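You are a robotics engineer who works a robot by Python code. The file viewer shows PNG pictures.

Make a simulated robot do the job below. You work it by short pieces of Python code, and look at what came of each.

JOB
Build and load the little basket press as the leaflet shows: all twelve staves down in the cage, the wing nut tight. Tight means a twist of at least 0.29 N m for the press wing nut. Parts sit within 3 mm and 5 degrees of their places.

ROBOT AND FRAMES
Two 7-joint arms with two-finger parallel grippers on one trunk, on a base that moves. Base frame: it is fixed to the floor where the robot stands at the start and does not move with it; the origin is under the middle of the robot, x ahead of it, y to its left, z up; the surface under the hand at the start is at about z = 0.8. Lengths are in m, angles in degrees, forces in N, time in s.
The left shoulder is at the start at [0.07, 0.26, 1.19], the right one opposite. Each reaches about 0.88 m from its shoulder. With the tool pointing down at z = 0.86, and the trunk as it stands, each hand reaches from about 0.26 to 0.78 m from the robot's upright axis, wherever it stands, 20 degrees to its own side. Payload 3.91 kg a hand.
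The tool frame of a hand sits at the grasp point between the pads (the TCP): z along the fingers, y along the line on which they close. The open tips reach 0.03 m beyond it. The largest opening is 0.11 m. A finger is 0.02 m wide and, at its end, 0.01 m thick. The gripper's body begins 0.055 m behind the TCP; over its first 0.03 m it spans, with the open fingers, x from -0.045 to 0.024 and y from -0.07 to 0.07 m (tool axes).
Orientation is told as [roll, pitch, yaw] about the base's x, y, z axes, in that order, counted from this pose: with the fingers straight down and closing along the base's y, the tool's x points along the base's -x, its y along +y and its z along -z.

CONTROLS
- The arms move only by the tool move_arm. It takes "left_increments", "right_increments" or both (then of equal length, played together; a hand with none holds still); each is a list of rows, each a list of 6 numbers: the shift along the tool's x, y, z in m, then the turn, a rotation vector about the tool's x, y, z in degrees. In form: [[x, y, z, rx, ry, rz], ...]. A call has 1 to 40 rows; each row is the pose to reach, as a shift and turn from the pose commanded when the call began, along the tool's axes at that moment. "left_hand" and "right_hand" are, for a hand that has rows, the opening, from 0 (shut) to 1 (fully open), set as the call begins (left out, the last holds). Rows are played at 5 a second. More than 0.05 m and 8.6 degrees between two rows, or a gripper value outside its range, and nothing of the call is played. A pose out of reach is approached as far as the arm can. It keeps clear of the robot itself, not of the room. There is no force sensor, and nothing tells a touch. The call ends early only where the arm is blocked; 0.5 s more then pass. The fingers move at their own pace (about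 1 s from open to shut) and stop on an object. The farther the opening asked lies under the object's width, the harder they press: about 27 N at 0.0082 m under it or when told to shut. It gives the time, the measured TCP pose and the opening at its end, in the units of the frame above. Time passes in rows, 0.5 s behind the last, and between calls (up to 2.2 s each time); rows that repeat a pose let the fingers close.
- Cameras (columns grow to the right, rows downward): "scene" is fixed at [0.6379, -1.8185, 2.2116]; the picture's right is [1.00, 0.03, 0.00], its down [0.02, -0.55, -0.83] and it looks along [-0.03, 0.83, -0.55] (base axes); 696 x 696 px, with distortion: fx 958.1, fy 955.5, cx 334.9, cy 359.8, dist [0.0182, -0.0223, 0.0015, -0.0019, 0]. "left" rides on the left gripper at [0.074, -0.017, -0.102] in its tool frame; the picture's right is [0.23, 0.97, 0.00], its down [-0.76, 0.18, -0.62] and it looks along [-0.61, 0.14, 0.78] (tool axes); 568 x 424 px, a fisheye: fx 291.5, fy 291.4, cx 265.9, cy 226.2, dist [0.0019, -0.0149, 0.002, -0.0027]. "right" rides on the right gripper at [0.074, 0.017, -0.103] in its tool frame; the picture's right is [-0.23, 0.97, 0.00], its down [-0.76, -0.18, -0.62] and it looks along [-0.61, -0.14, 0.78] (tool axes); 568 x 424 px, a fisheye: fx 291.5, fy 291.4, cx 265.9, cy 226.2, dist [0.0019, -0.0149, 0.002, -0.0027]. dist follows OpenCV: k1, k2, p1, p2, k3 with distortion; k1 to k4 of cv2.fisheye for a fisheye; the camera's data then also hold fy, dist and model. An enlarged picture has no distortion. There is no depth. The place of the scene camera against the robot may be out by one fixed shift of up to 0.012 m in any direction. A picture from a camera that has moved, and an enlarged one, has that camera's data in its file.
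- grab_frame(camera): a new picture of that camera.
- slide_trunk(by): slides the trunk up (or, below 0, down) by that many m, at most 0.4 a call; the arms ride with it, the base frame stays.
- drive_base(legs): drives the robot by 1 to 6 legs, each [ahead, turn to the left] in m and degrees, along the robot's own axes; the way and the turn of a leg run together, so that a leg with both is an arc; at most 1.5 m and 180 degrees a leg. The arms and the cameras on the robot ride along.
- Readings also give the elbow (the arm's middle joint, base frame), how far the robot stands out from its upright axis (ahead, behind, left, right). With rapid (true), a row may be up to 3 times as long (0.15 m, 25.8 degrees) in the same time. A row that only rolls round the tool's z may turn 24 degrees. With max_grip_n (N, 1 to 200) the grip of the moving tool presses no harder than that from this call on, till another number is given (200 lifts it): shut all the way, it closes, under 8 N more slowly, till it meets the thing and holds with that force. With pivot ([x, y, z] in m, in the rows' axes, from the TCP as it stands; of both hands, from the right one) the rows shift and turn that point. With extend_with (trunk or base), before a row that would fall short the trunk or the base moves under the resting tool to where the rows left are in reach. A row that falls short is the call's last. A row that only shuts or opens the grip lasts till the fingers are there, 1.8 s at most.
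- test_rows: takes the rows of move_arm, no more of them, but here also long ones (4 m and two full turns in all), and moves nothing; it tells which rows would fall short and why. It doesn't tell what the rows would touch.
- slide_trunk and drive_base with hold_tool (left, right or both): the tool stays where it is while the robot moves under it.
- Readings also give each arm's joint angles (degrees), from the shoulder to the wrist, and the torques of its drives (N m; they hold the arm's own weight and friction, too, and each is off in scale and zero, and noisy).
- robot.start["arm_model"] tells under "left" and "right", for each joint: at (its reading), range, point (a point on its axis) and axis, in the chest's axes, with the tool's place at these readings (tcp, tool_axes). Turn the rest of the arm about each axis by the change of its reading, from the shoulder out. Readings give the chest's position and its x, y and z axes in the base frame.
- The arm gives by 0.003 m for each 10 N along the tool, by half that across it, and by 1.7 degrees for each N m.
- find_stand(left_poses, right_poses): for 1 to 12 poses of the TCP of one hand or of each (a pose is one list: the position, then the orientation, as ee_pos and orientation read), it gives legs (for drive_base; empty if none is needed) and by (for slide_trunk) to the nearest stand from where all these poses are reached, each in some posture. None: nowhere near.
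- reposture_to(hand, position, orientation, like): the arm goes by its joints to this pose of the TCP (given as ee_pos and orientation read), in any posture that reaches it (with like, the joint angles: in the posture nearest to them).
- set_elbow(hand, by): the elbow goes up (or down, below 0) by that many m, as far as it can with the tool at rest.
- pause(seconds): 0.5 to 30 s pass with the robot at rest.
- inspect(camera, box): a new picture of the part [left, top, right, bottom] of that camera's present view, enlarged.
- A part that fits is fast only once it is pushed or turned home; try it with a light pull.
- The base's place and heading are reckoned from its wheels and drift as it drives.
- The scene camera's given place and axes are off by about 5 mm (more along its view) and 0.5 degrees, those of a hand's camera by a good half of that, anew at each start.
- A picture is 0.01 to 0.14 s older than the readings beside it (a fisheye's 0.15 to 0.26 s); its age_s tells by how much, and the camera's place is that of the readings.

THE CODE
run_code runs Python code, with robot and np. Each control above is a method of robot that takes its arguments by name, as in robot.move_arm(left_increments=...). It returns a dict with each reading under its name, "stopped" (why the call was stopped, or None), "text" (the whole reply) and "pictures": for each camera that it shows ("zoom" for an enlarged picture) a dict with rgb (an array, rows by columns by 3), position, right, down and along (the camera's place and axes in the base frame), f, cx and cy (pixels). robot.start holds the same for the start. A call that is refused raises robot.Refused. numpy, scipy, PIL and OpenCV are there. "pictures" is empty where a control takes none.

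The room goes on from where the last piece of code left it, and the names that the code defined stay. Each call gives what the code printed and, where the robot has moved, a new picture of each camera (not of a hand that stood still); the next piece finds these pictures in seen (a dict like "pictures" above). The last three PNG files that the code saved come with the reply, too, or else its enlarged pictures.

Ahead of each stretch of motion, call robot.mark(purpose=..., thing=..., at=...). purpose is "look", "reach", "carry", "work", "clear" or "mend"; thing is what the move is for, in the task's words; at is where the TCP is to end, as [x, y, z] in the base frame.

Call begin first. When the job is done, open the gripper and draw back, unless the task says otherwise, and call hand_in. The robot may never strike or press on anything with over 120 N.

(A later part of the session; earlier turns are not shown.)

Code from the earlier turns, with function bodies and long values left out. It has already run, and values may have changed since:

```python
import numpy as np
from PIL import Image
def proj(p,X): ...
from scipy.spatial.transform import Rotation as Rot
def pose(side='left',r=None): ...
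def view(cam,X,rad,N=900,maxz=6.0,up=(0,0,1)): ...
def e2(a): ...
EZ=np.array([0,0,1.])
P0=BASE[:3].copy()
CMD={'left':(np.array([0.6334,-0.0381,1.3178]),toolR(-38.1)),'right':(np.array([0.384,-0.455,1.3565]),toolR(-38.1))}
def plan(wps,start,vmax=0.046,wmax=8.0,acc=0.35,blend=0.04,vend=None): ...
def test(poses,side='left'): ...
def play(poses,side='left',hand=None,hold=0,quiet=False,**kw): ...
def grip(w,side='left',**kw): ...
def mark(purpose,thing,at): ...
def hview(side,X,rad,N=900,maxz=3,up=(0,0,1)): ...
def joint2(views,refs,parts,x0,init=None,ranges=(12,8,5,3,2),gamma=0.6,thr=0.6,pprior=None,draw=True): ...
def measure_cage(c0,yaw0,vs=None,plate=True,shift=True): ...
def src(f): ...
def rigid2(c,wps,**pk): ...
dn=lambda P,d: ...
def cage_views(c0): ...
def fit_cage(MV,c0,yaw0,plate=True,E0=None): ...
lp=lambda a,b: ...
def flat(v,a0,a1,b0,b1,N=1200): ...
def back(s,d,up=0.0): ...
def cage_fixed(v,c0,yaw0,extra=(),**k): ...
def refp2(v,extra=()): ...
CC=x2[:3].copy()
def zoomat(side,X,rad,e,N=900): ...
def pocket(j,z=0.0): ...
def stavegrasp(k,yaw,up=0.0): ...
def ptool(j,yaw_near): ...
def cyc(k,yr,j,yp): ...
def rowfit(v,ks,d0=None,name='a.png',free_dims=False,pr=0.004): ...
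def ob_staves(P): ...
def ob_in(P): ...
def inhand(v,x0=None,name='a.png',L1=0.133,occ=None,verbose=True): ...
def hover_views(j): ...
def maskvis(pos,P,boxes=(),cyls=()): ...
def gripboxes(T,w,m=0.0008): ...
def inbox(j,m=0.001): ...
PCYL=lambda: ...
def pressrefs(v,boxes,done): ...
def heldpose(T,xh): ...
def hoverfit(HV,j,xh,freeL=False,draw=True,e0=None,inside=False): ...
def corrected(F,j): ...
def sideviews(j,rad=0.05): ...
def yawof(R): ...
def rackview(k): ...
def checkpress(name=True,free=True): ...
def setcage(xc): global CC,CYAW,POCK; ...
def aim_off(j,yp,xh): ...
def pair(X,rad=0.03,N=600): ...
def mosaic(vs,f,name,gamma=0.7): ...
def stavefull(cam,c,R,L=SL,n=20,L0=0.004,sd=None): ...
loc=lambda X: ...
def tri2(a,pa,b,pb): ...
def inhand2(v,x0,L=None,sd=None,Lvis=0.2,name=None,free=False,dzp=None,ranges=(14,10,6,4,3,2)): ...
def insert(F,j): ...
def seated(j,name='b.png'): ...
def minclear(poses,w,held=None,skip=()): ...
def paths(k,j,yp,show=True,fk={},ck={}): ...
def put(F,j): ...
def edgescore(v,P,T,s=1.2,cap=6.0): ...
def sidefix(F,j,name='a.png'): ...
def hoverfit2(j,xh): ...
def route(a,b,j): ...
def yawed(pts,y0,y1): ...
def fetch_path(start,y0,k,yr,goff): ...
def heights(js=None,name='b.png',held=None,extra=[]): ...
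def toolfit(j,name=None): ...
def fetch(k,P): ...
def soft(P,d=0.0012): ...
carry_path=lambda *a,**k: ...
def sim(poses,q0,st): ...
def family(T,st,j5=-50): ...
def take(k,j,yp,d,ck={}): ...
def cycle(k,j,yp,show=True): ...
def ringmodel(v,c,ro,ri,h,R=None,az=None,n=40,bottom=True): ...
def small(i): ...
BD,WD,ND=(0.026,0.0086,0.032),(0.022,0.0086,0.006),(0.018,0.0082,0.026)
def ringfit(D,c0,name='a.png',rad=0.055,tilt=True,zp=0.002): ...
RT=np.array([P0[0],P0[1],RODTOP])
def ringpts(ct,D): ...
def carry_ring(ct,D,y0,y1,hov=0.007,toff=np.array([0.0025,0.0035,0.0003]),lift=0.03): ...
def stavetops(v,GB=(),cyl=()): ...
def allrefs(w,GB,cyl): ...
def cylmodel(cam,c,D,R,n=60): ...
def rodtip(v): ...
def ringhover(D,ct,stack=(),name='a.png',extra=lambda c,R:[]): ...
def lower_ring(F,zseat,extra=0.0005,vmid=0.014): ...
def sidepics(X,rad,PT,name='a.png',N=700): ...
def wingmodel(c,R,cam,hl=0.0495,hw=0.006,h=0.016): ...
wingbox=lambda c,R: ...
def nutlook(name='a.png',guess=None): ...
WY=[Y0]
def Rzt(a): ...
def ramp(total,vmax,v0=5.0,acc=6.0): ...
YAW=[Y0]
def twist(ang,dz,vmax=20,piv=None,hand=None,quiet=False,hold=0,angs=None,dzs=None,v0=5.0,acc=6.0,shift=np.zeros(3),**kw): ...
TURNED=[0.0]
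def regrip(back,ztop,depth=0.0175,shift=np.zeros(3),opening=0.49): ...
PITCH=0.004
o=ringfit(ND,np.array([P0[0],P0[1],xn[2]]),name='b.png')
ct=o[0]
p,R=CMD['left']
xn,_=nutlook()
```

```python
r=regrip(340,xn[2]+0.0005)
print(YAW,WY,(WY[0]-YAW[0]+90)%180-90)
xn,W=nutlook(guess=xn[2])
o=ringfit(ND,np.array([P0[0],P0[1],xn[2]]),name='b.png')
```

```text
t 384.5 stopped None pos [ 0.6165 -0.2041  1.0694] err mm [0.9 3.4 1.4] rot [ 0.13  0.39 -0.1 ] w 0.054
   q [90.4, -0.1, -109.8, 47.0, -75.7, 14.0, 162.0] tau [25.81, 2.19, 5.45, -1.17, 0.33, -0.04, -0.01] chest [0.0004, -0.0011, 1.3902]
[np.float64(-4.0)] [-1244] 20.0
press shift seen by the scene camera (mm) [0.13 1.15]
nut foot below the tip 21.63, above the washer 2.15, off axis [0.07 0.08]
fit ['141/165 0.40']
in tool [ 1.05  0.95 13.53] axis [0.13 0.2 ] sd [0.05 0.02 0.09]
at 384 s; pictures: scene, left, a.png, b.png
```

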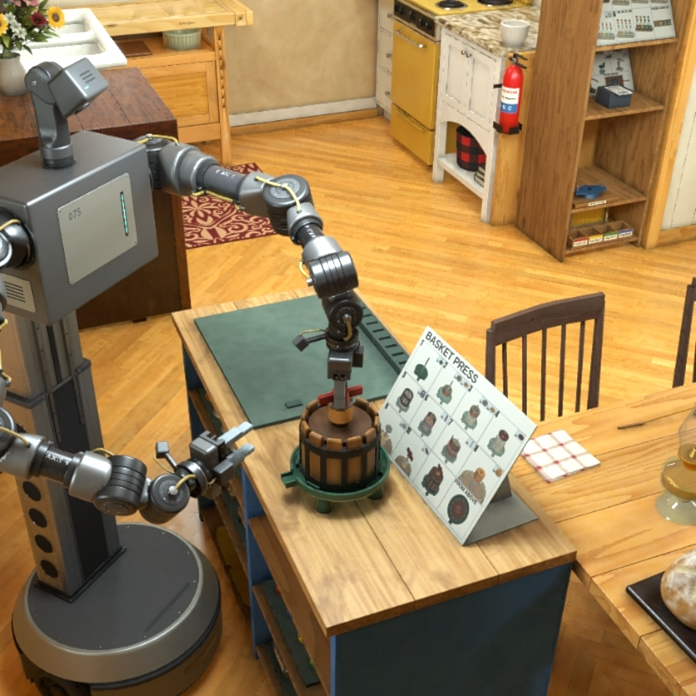

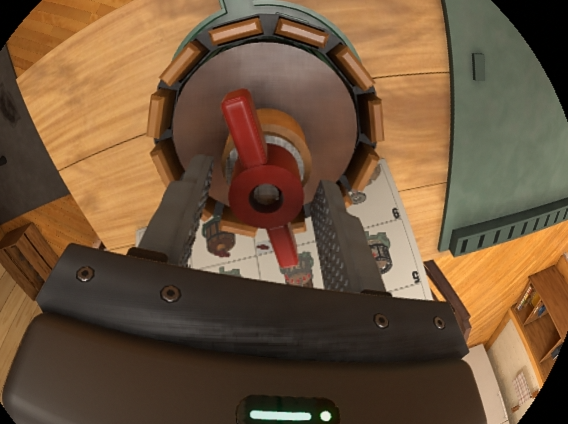

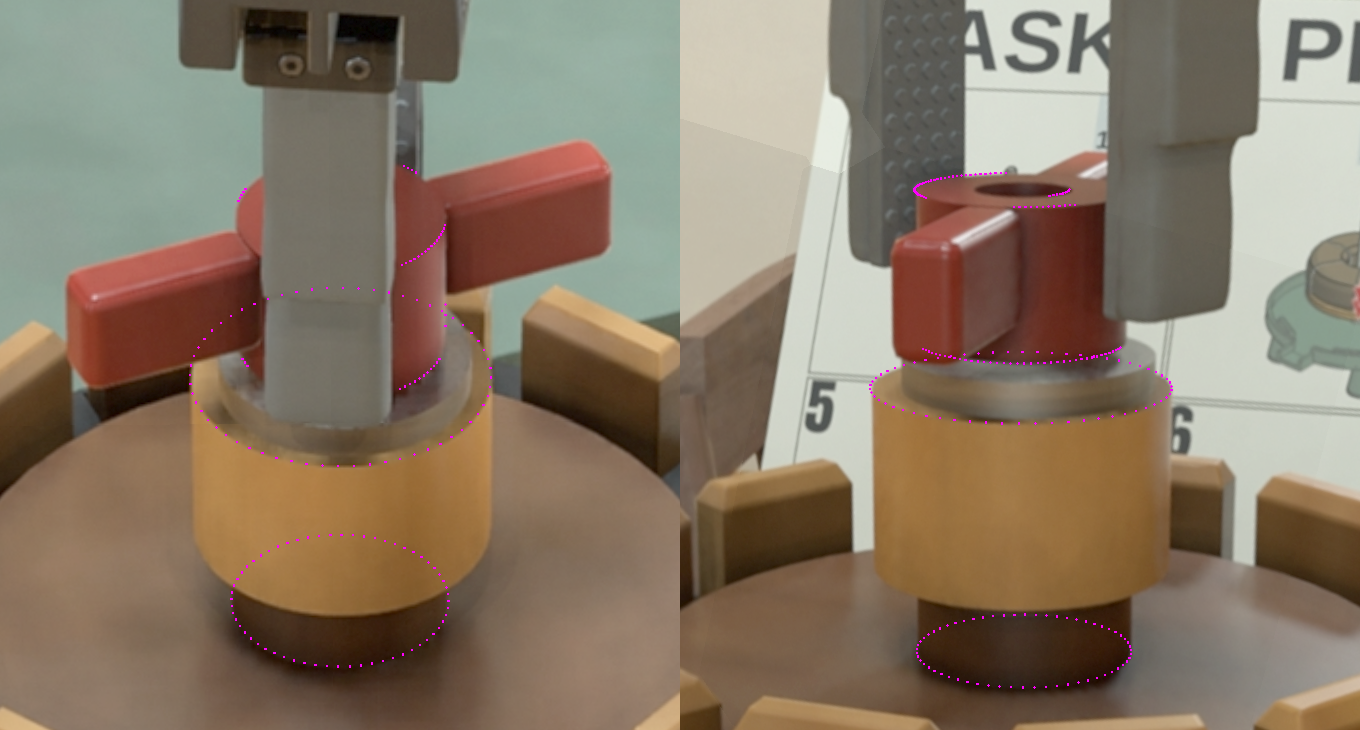

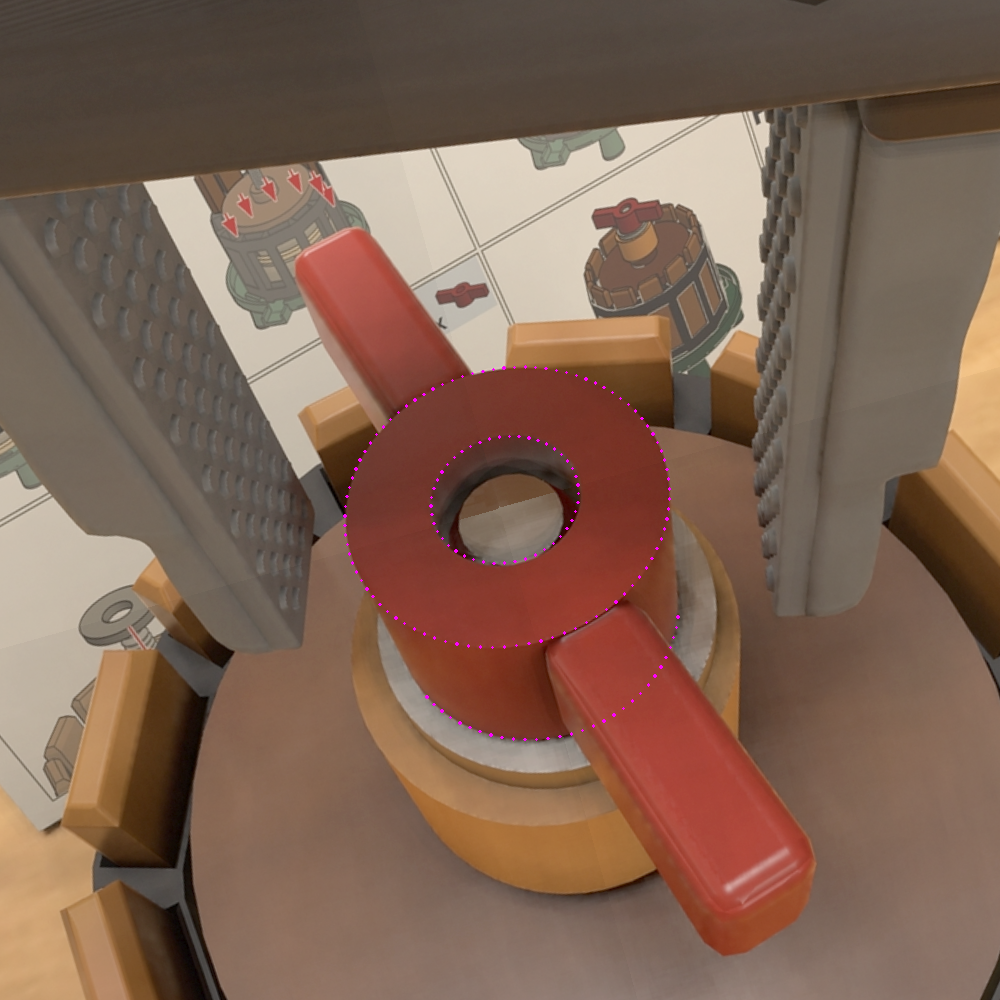

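```python
import cv2
def refshots():
    return dict(s=view('scene',CC-EZ*0.03,0.15,N=1200), r=hview('right',CC-EZ*0.03,0.15,N=1200,maxz=6))
REF0=refshots()
def flow(v0,v1,pts,half=40):
    g0=cv2.cvtColor(np.array(v0['rgb'],np.uint8),cv2.COLOR_RGB2GRAY).astype(np.float32); g1=cv2.cvtColor(np.array(v1['rgb'],np.uint8),cv2.COLOR_RGB2GRAY).astype(np.float32); out=[]
    for X in pts:
        u0=np.ravel(proj(v0,X)); a=np.round(u0).astype(int); T=g0[a[1]-half:a[1]+half,a[0]-half:a[0]+half]; m=30
        S=g1[a[1]-half-m:a[1]+half+m,a[0]-half-m:a[0]+half+m]; c=cv2.matchTemplate(S,T,cv2.TM_CCOEFF_NORMED); j,i=np.unravel_index(np.argmax(c),c.shape)
        sub=lambda a,b,c_:0.5*(a-c_)/(a-2*b+c_)
        dx=i-m+(sub(*c[j,i-1:i+2]) if 0<i<2*m else 0); dy=j-m+(sub(*c[j-1:j+2,i]) if 0<j<2*m else 0)
        sc=np.dot(X-v0['position'],v0['along'])/v0['f']; out.append((round(dx*sc*1e3,2),round(dy*sc*1e3,2),round(float(c.max()),2)))
    return out
def pressmoved():
    v=view('scene',CC-EZ*0.03,0.15,N=1200)
    pts=[np.r_[P0[:2],0]+e2(a)*0.092+EZ*z for a,z in ((-90,0.965),(-90,0.89),(-130,0.965),(-50,0.965))]
    print('press against the reference picture (mm right, down, match):',flow(REF0['s'],v,pts))
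    return v
print(REF0['s'].keys())
v=pressmoved()
ct=o[0]; PIV=np.r_[ct[:2],0]*0.7
p,R=CMD['left']
mark('work','wing nut',p-EZ*0.0022)
r=grip(0.0,max_grip_n=20)
r=twist(160,PITCH*160/360,vmax=18)
TURNED[0]+=160; WY[0]-=160
xn,_=nutlook(guess=xn[2]-0.0018)
v=pressmoved()
```

```text
dict_keys(['position', 'right', 'down', 'along', 'f', 'cx', 'cy', 'cam', 'rgb', 'raw', 'cal', 'Rrel'])
press against the reference picture (mm right, down, match): [(np.float64(-0.0), np.float64(-0.0), 1.0), (np.float64(0.01), np.float64(-0.0), 1.0), (np.float64(0.0), np.float64(-0.0), 1.0), (np.float64(0.0), np.float64(-0.0), 1.0)]
t 386.0 stopped None pos [ 0.6168 -0.2044  1.0691] err mm [1.2 3.1 1.1] rot [ 0.13  0.39 -0.1 ] w 0.0346
   q [90.4, -0.3, -109.8, 46.7, -75.7, 14.1, 161.8] tau [25.49, 0.95, 4.83, -2.07, 0.2, 0.02, -0.08] chest [0.0004, -0.001, 1.3902]
t 388.8 stopped None pos [ 0.6151 -0.2051  1.0673] err mm [1.1 1.2 1.1] rot [0.14 0.25 0.1 ] w 0.0341
   q [97.5, -1.6, -129.5, 56.8, -59.0, 27.3, 16.7] tau [24.82, 3.34, 4.26, -2.97, -0.23, 0.12, -0.12] chest [0.001, -0.0009, 1.389]
press shift seen by the scene camera (mm) [-0.1   1.13]
nut foot below the tip 23.27, above the washer 0.51, off axis [ 0.18 -0.4 ]
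press against the reference picture (mm right, down, match): [(np.float64(0.02), np.float64(-0.0), 1.0), (np.float64(0.01), np.float64(-0.11), 1.0), (np.float64(-0.01), np.float64(0.01), 0.99), (np.float64(0.01), np.float64(-0.01), 0.99)]
at 389 s; pictures: scene, left, a.png
```

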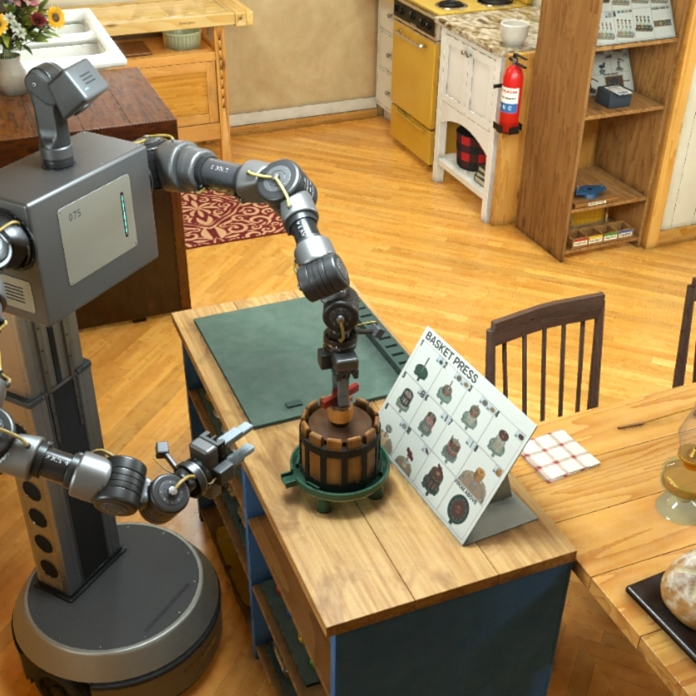

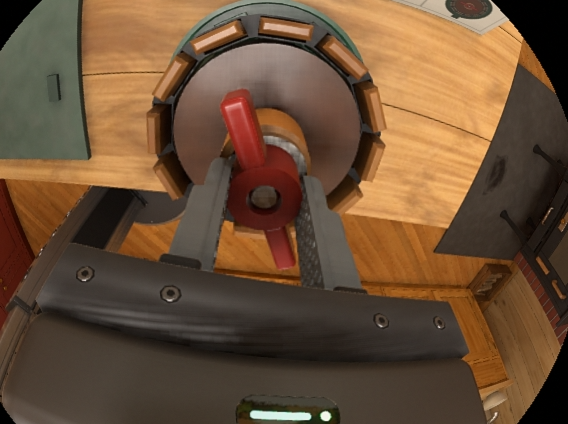

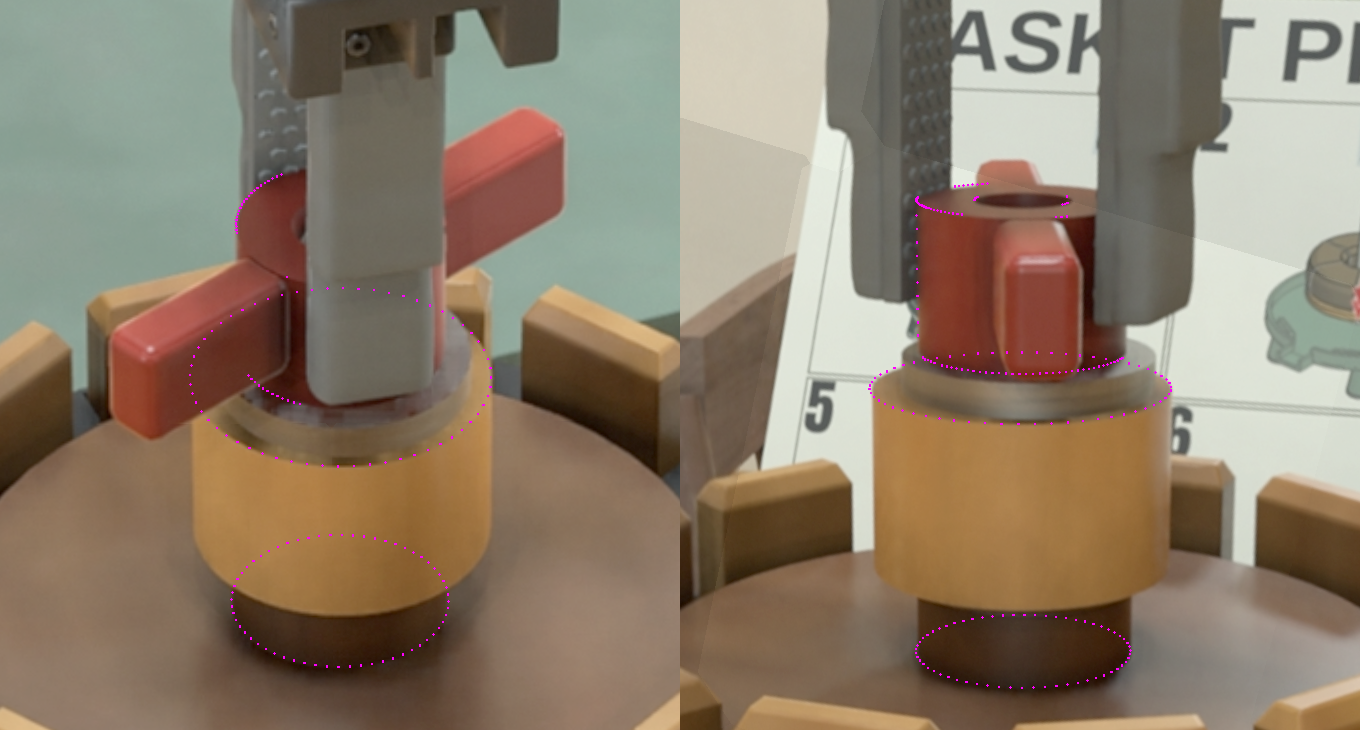

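```python
def wingangle():
    """angle of the wing on the camera's side in the tool's frame (deg), from its red top face"""
    p,R=CMD['left']; c=p+R@np.array([ct[0],ct[1],ct[2]+0.002]); v=hview('left',c,0.06,N=900,maxz=4,up=tuple(-R[:,0]))
    im=np.array(v['rgb'],np.float32); red=im[...,0]/(im[...,1]+im[...,2]+5)
    out=[]
    for a0 in (0,):
        A=np.arange(-50,50,0.1); S=[]
        for rr in (0.040,0.043,0.046):
            P=c+np.stack([R@np.array([rr*np.cos(np.radians(a+a0)),rr*np.sin(np.radians(a+a0)),0]) for a in A]); u=np.array(proj(v,P)).reshape(-1,2) if np.array(proj(v,P)).shape[0]!=2 else np.array(proj(v,P)).T
            s=cv2.remap(red,u[:,0].astype(np.float32)[None],u[:,1].astype(np.float32)[None],cv2.INTER_LINEAR)[0]; k=s>0.95
            S.append((A[k].min(),A[k].max()) if k.any() else (np.nan,np.nan))
        out.append(np.round(np.nanmean(S,0),2))
    return out[0]
print('wing edges',wingangle())
TL=[]
def step(a,n=2):
    angs=a*np.arange(1,n+1)/n
    r=twist(a,PITCH*a/360,angs=angs,quiet=True); TURNED[0]+=a; WY[0]-=a
    p,R=pose('left'); e=np.degrees(Rot.from_matrix(R@CMD['left'][1].T).as_rotvec())
    TL.append((TURNED[0],r['left_joint torques'][6],e[2])); print('turned',TURNED[0],'tau',r['left_joint torques'],'yaw lag %.2f'%e[2],'w',r['left_width'],'dz %.1f'%((p-CMD['left'][0])[2]*1e3),'wing',wingangle())
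    return r['left_joint torques'][6]
for a in (24,12,12,12):
    t7=step(a,3 if a>12 else 2)
    if t7<-0.22: break
xn,_=nutlook(guess=xn[2]-0.0005)
v=pressmoved()
```

```text
wing edges [-37.57  17.1 ]
turned 1414.0 tau [24.91, 3.22, 3.75, -2.52, -0.61, 0.31, -0.02] yaw lag 0.20 w 0.0341 dz 1.1 wing [-37.2   15.47]
turned 1426.0 tau [23.1, 3.65, 3.61, -1.88, -0.51, 0.27, -0.12] yaw lag 0.30 w 0.0339 dz -0.0 wing [-36.7   16.03]
turned 1438.0 tau [25.01, 4.79, 2.99, -3.06, -0.67, -0.06, -0.05] yaw lag -0.10 w 0.0342 dz -0.1 wing [-35.83  17.4 ]
turned 1450.0 tau [25.47, 3.4, 3.61, -4.16, -0.25, -0.22, -0.12] yaw lag 0.00 w 0.0342 dz -0.0 wing [-35.8  17.3]
press shift seen by the scene camera (mm) [0.37 0.92]
nut foot below the tip 23.77, above the washer 0.00, off axis [-0.04 -0.5 ]
press against the reference picture (mm right, down, match): [(np.float64(-0.01), np.float64(-0.0), 1.0), (np.float64(0.01), np.float64(-0.12), 1.0), (np.float64(-0.0), np.float64(0.01), 0.99), (np.float64(0.02), np.float64(-0.01), 0.99)]
at 392 s; pictures: scene, left, a.png
```

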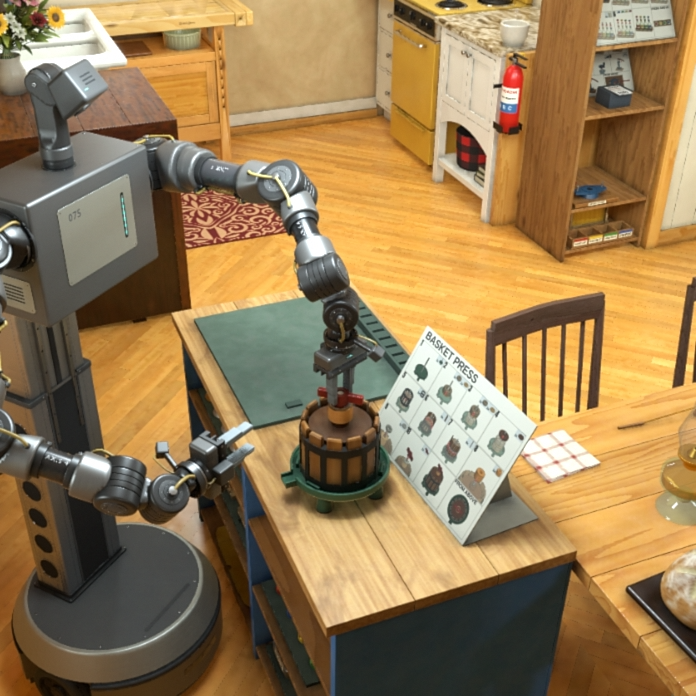

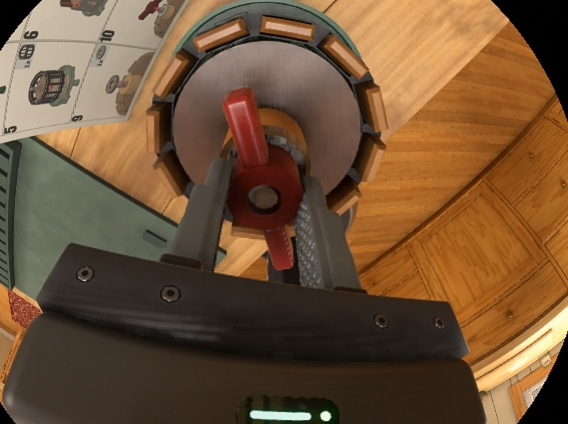

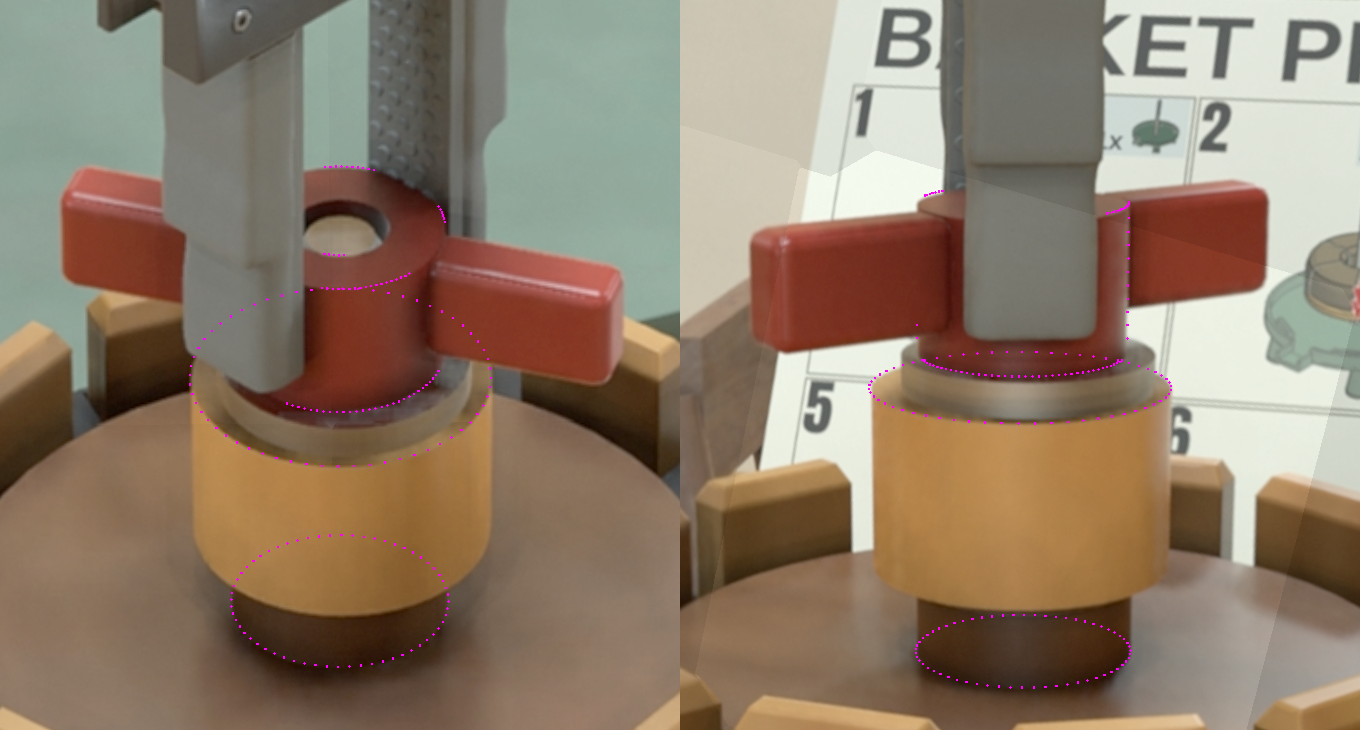

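```python
for a in (12,12,12,12):
    t7=step(a)
    if t7<-0.22: break
xn,_=nutlook(guess=xn[2]-0.0003)
v=pressmoved()
```

```text
turned 1462.0 tau [25.79, 3.39, 3.88, -3.84, 0.22, -0.38, -0.29] yaw lag 0.70 w 0.0344 dz 0.9 wing [-36.   -5.9]
press shift seen by the scene camera (mm) [0.41 1.01]
nut foot below the tip 23.91, above the washer -0.14, off axis [-0.11 -0.48]
press against the reference picture (mm right, down, match): [(np.float64(-0.0), np.float64(-0.0), 1.0), (np.float64(0.01), np.float64(-0.11), 1.0), (np.float64(-0.0), np.float64(0.0), 0.99), (np.float64(-0.01), np.float64(0.01), 0.99)]
at 392 s; pictures: scene, left, a.png
```

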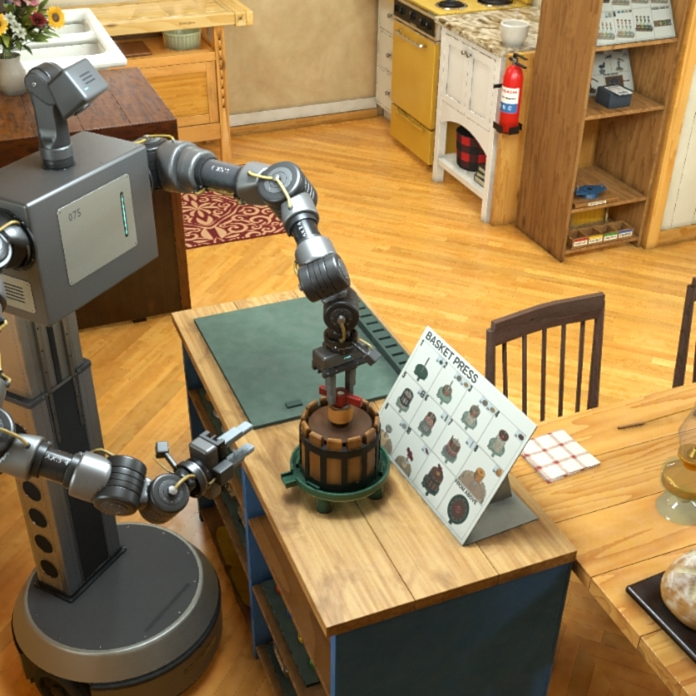

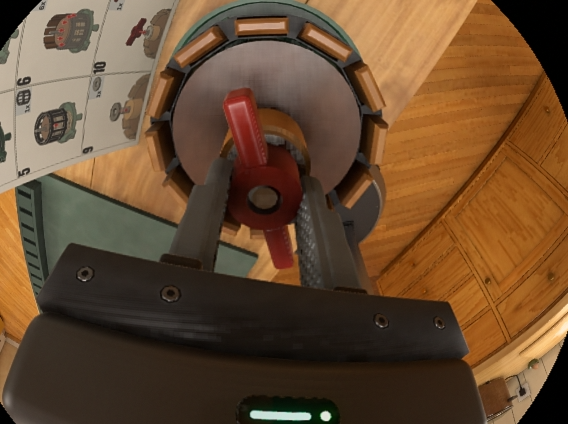

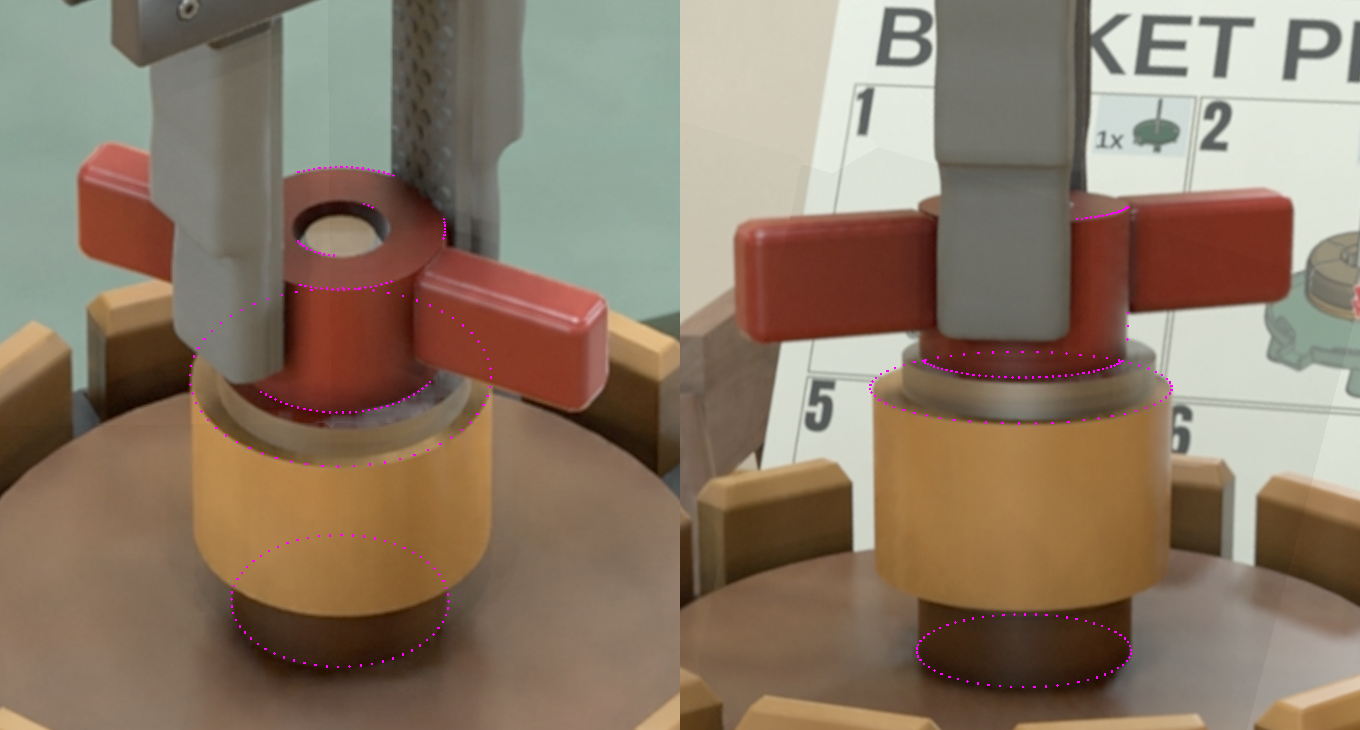

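```python
for a in (6,6):
    t7=step(a)
    if t7<-0.5: break
xn,_=nutlook(guess=xn[2])
v=pressmoved()
```

```text
turned 1468.0 tau [25.48, 3.84, 3.25, -3.87, -0.19, -0.29, -0.39] yaw lag 0.70 w 0.0352 dz 1.4 wing [-42.6   15.07]
turned 1474.0 tau [26.03, 4.03, 3.33, -4.17, -0.21, -0.47, -0.34] yaw lag 0.20 w 0.0356 dz 1.4 wing [-49.57  10.13]
press shift seen by the scene camera (mm) [0.52 0.97]
nut foot below the tip 24.18, above the washer -0.41, off axis [-0.01 -0.16]
press against the reference picture (mm right, down, match): [(np.float64(0.03), np.float64(0.01), 0.99), (np.float64(0.02), np.float64(-0.11), 1.0), (np.float64(-0.01), np.float64(0.01), 0.99), (np.float64(-0.01), np.float64(0.03), 0.99)]
at 394 s; pictures: scene, left, a.png
```

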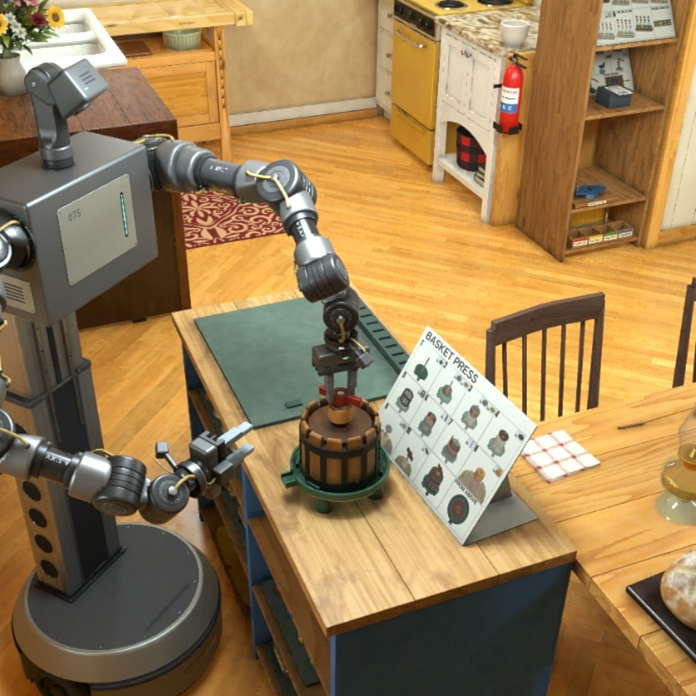

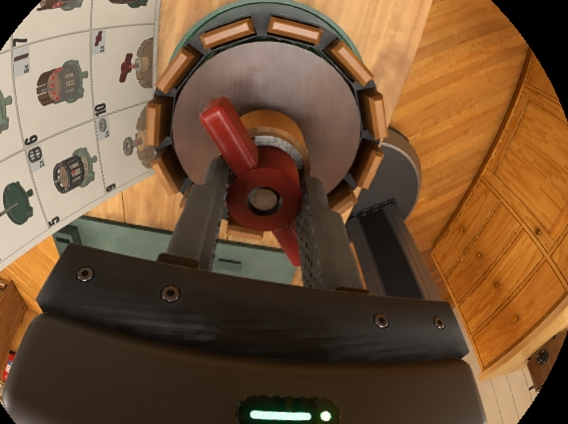

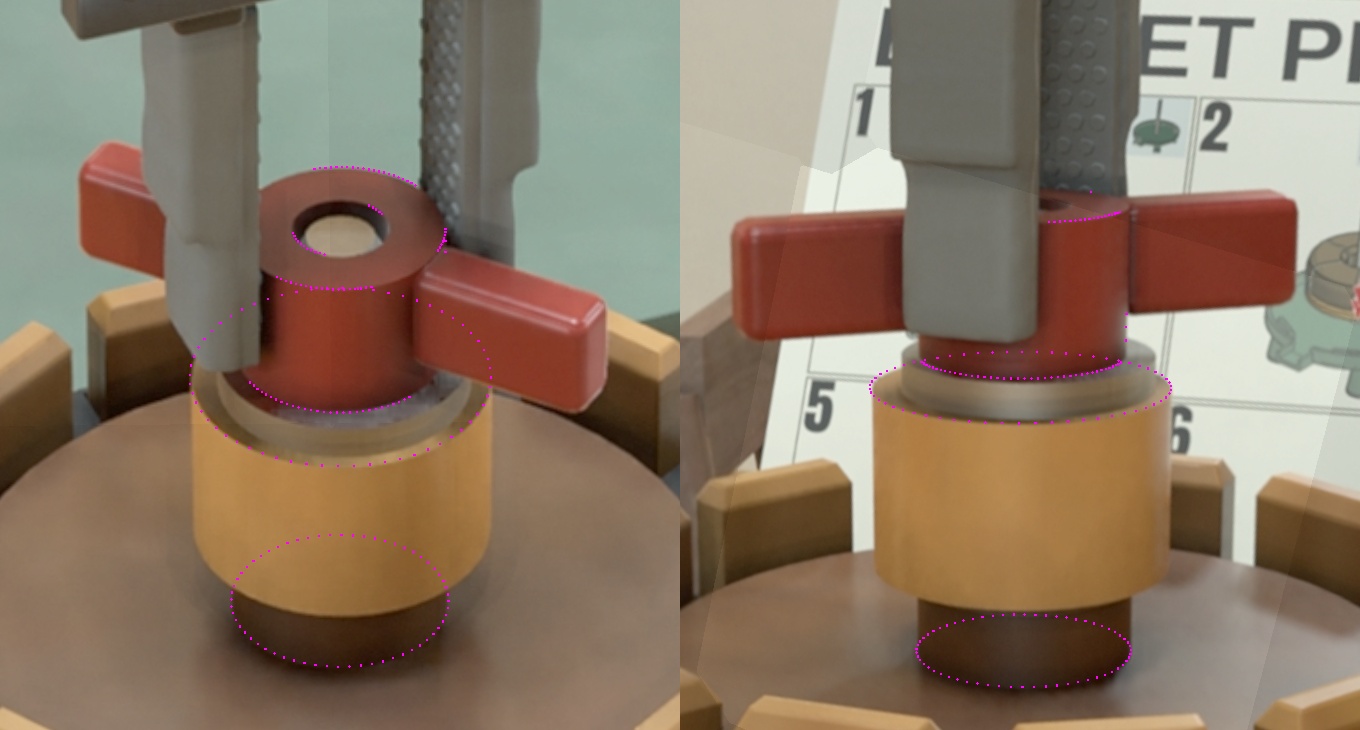

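```python
def step(a,n=2,dz=True,**kw):
    angs=a*np.arange(1,n+1)/n
    r=twist(a,PITCH*a/360*dz,angs=angs,quiet=True,**kw); TURNED[0]+=a
    p,R=pose('left'); e=np.degrees(Rot.from_matrix(R@CMD['left'][1].T).as_rotvec())
    TL.append((TURNED[0],r['left_joint torques'][6],e[2])); print('turned',TURNED[0],'tau',r['left_joint torques'],'yaw lag %.2f'%e[2],'w',r['left_width'],'dz %.1f'%((p-CMD['left'][0])[2]*1e3))
    return r['left_joint torques'][6]
WY[0]+=12
NUTREF=view('scene',RT-EZ*0.01,0.07,N=900)
t7=step(7,3,dz=False,hand=0.0,max_grip_n=200)
for i in range(3):
    if t7<-0.58: break
    t7=step(2,1,dz=False)
xn,_=nutlook(guess=xn[2])
v=pressmoved()
def nutturn():
    v=view('scene',RT-EZ*0.01,0.07,N=900); c=np.r_[P0[:2],1.046]
    print('wing tip against the reference (mm right, down):',flow(NUTREF,v,[c+e2(WY[0])*0.046,c-e2(WY[0])*0.046],half=45)); return v
v=nutturn()
```

```text
turned 1481.0 tau [26.3, 3.61, 3.52, -4.44, 0.07, -0.7, -0.59] yaw lag 1.00 w 0.0357 dz 1.4
press shift seen by the scene camera (mm) [0.51 0.97]
nut foot below the tip 23.94, above the washer -0.17, off axis [-0.05 -0.52]
press against the reference picture (mm right, down, match): [(np.float64(0.08), np.float64(0.02), 0.98), (np.float64(0.01), np.float64(-0.04), 1.0), (np.float64(-0.0), np.float64(0.0), 0.99), (np.float64(-0.02), np.float64(0.02), 0.99)]
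wing tip against the reference (mm right, down): [(np.float64(-0.9), np.float64(0.83), 0.98), (np.float64(0.14), np.float64(-0.94), 0.98)]
at 395 s; pictures: scene, left, a.png
```

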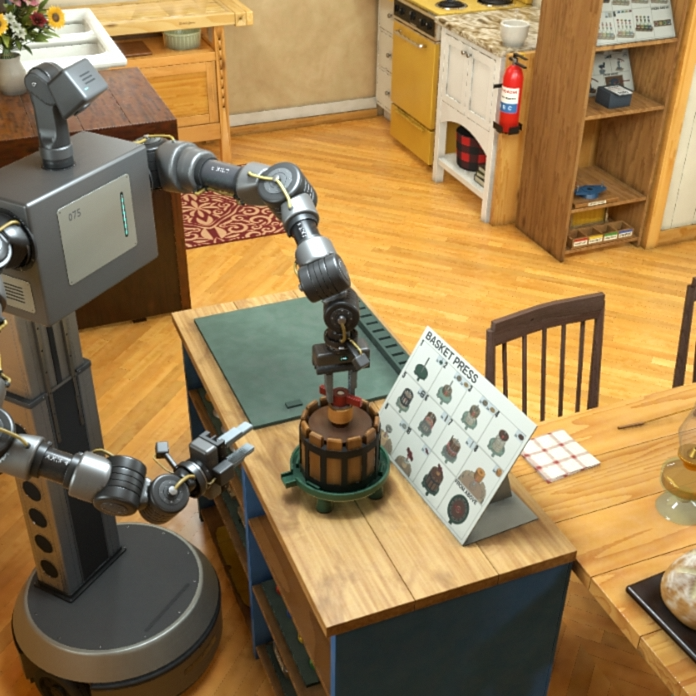

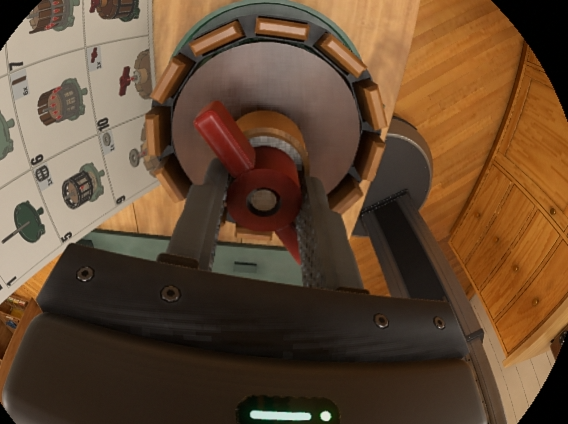

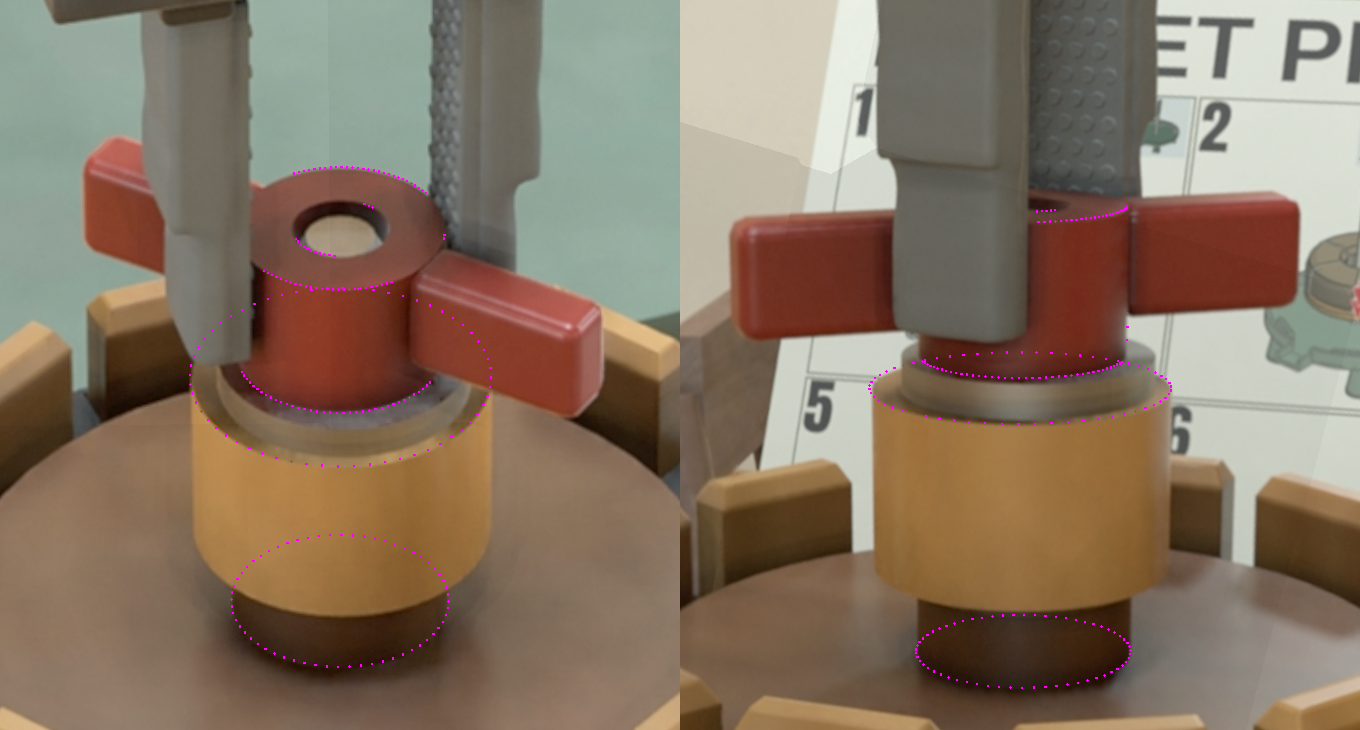

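```python
NUTREF=v
p,R=CMD['left']
GOAL=p+np.array([-0.09,0.12,0.12])
mark('clear','wing nut',GOAL)
r=grip(0.55)
v=nutturn()
```

```text
t 396.0 stopped None pos [ 0.6177 -0.2034  1.0637] err mm [ 2.3  2.5 -1.6] rot [ 0.29  0.08 -0.1 ] w 0.0606
   q [96.2, -1.4, -127.0, 54.8, -61.9, 25.9, -77.2] tau [25.91, 2.08, 4.79, -3.01, 0.34, 0.05, -0.08] chest [0.0, 0.0001, 1.3897]
wing tip against the reference (mm right, down): [(np.float64(-0.15), np.float64(0.15), 1.0), (np.float64(-0.36), np.float64(4.71), 0.28)]
at 396 s; pictures: scene, left, 2307_zoom.png
```

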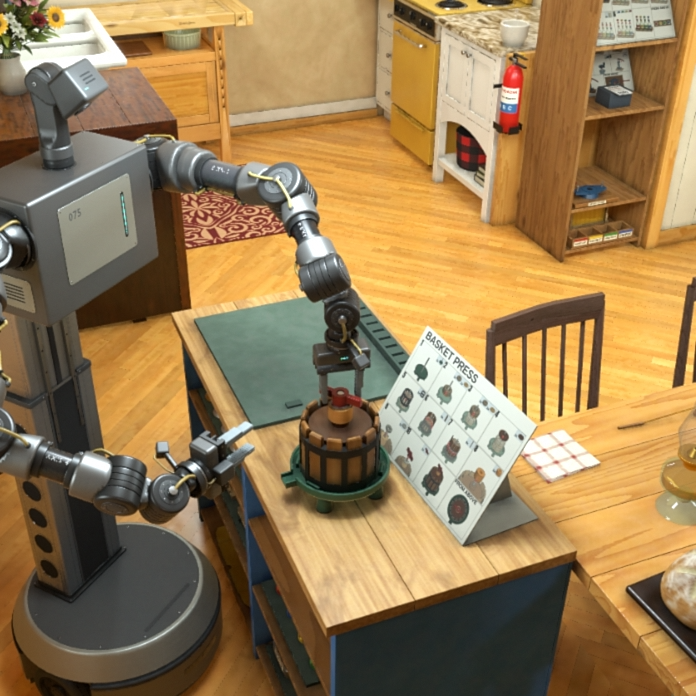

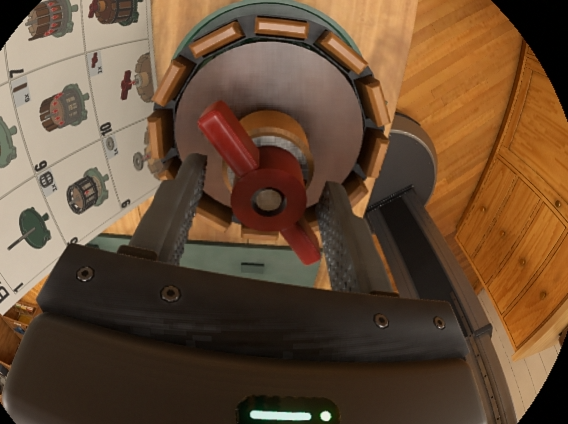

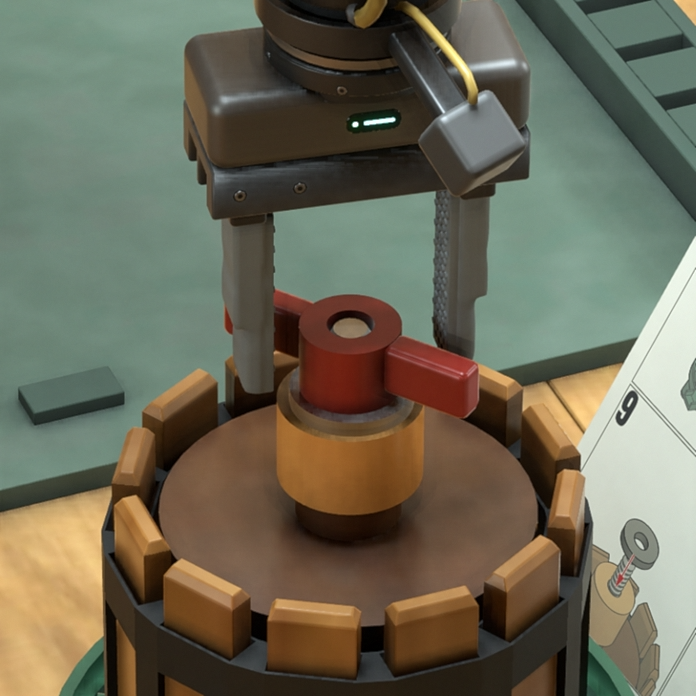

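```python
p,R=CMD['left']
P=plan([(p+EZ*0.075,R),(GOAL,R)],CMD['left'],blend=0.035)
print(len(P),[np.round((q[0]-p)*1e3).tolist() for q in P])
txt=test(P); print(txt)
assert 'short' not in txt.lower() or 'no row' in txt.lower() or 'none' in txt.lower(), txt
r=play(P,hand=1.0)
```

```text
8 [[0.0, 0.0, 10.0], [0.0, 0.0, 34.0], [-6.0, 7.0, 70.0], [-28.0, 37.0, 89.0], [-52.0, 69.0, 101.0], [-72.0, 96.0, 111.0], [-85.0, 113.0, 118.0], [-90.0, 120.0, 120.0]]
every row is in reach
t 398.0 stopped None pos [ 0.5292 -0.0845  1.1874] err mm [3.8 1.4 2.1] rot [ 0.29  0.08 -0.1 ] w 0.1098
   q [112.6, 21.8, -113.3, 106.1, -70.5, 16.2, -55.1] tau [21.39, 1.39, 6.92, -2.15, 0.17, 0.1, -0.1] chest [-0.0001, -0.0012, 1.3904]
at 398 s; pictures: scene, left
```

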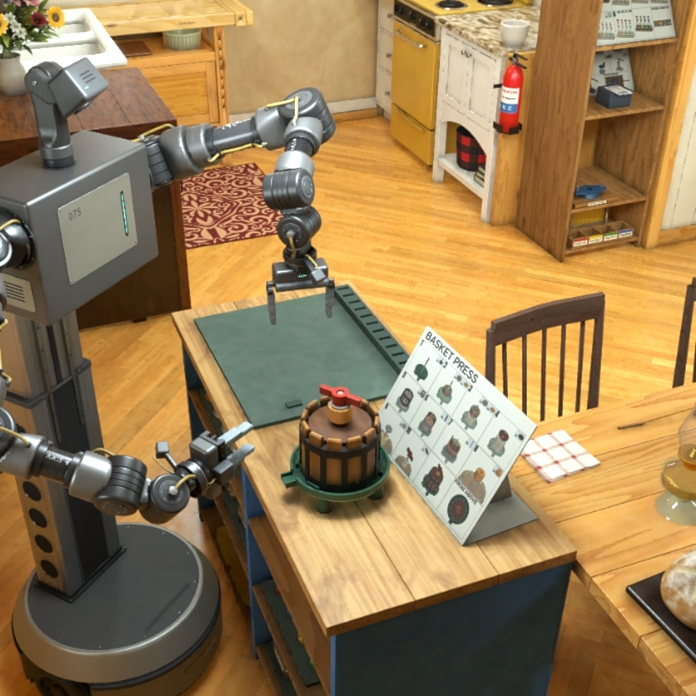

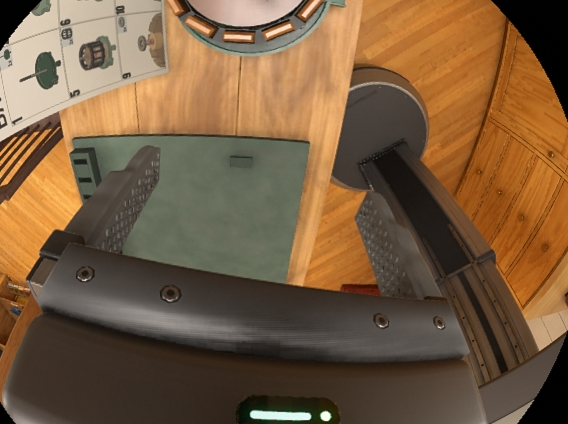

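```python
xn,_=nutlook(name=None,guess=xn[2])
v=nutturn(); v=pressmoved()
h=heights(name='b.png')
x,views,E=checkpress(name=False)
Image.fromarray(np.hstack([np.array(views[0]['rgb'],np.uint8)[100:1100,150:1050],np.array(views[1]['rgb'],np.uint8)[100:1100,150:1050]])).save('a.png')
s0=robot.start['pictures']['scene']['rgb']; s1=robot.grab_frame(camera='scene')['pictures']['scene']['rgb']
d=np.abs(cv2.GaussianBlur(np.array(s0,np.float32),(0,0),1)-cv2.GaussianBlur(np.array(s1,np.float32),(0,0),1)).max(2)
Image.fromarray(np.hstack([np.array(s0,np.uint8),np.array(s1,np.uint8),np.repeat(np.clip(d*3,0,255).astype(np.uint8)[...,None],3,2)])).save('c.png')
```

```text
press shift seen by the scene camera (mm) [-0.14  1.27]
nut foot below the tip 24.30, above the washer -0.53, off axis [-0.01  0.13]
wing tip against the reference (mm right, down): [(np.float64(-0.16), np.float64(0.16), 0.91), (np.float64(4.13), np.float64(1.41), 0.8)]
press against the reference picture (mm right, down, match): [(np.float64(-0.15), np.float64(-0.03), 0.97), (np.float64(0.0), np.float64(0.01), 1.0), (np.float64(0.05), np.float64(-0.01), 0.98), (np.float64(0.08), np.float64(-0.05), 0.95)]
fit ['308/426 0.43']
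fit ['244/376 0.37']
tops above the seated height (scene, right): {2: [-0.4, -0.8], 1: [-0.4, -0.2], 0: [-0.4, -0.6], 3: [0.8, 8.0], 4: [-2.8, -0.8], 5: [-0.2, -0.2], 11: [-0.2, -0.4], 10: [-0.8, -0.6], 9: [-0.8, -0.6], 8: [0.0, -0.4], 7: [0.0, -0.2], 6: [0.2, -0.4]}
fit ['221/244 0.39', '173/182 0.32', '176/212 0.34', '164/164 0.32']
cage [ -0.46  -0.22 114.32] yaw -0.54 scene err [ 0.06 -0.27  0.18]
at 398 s; pictures: b.png, a.png
```

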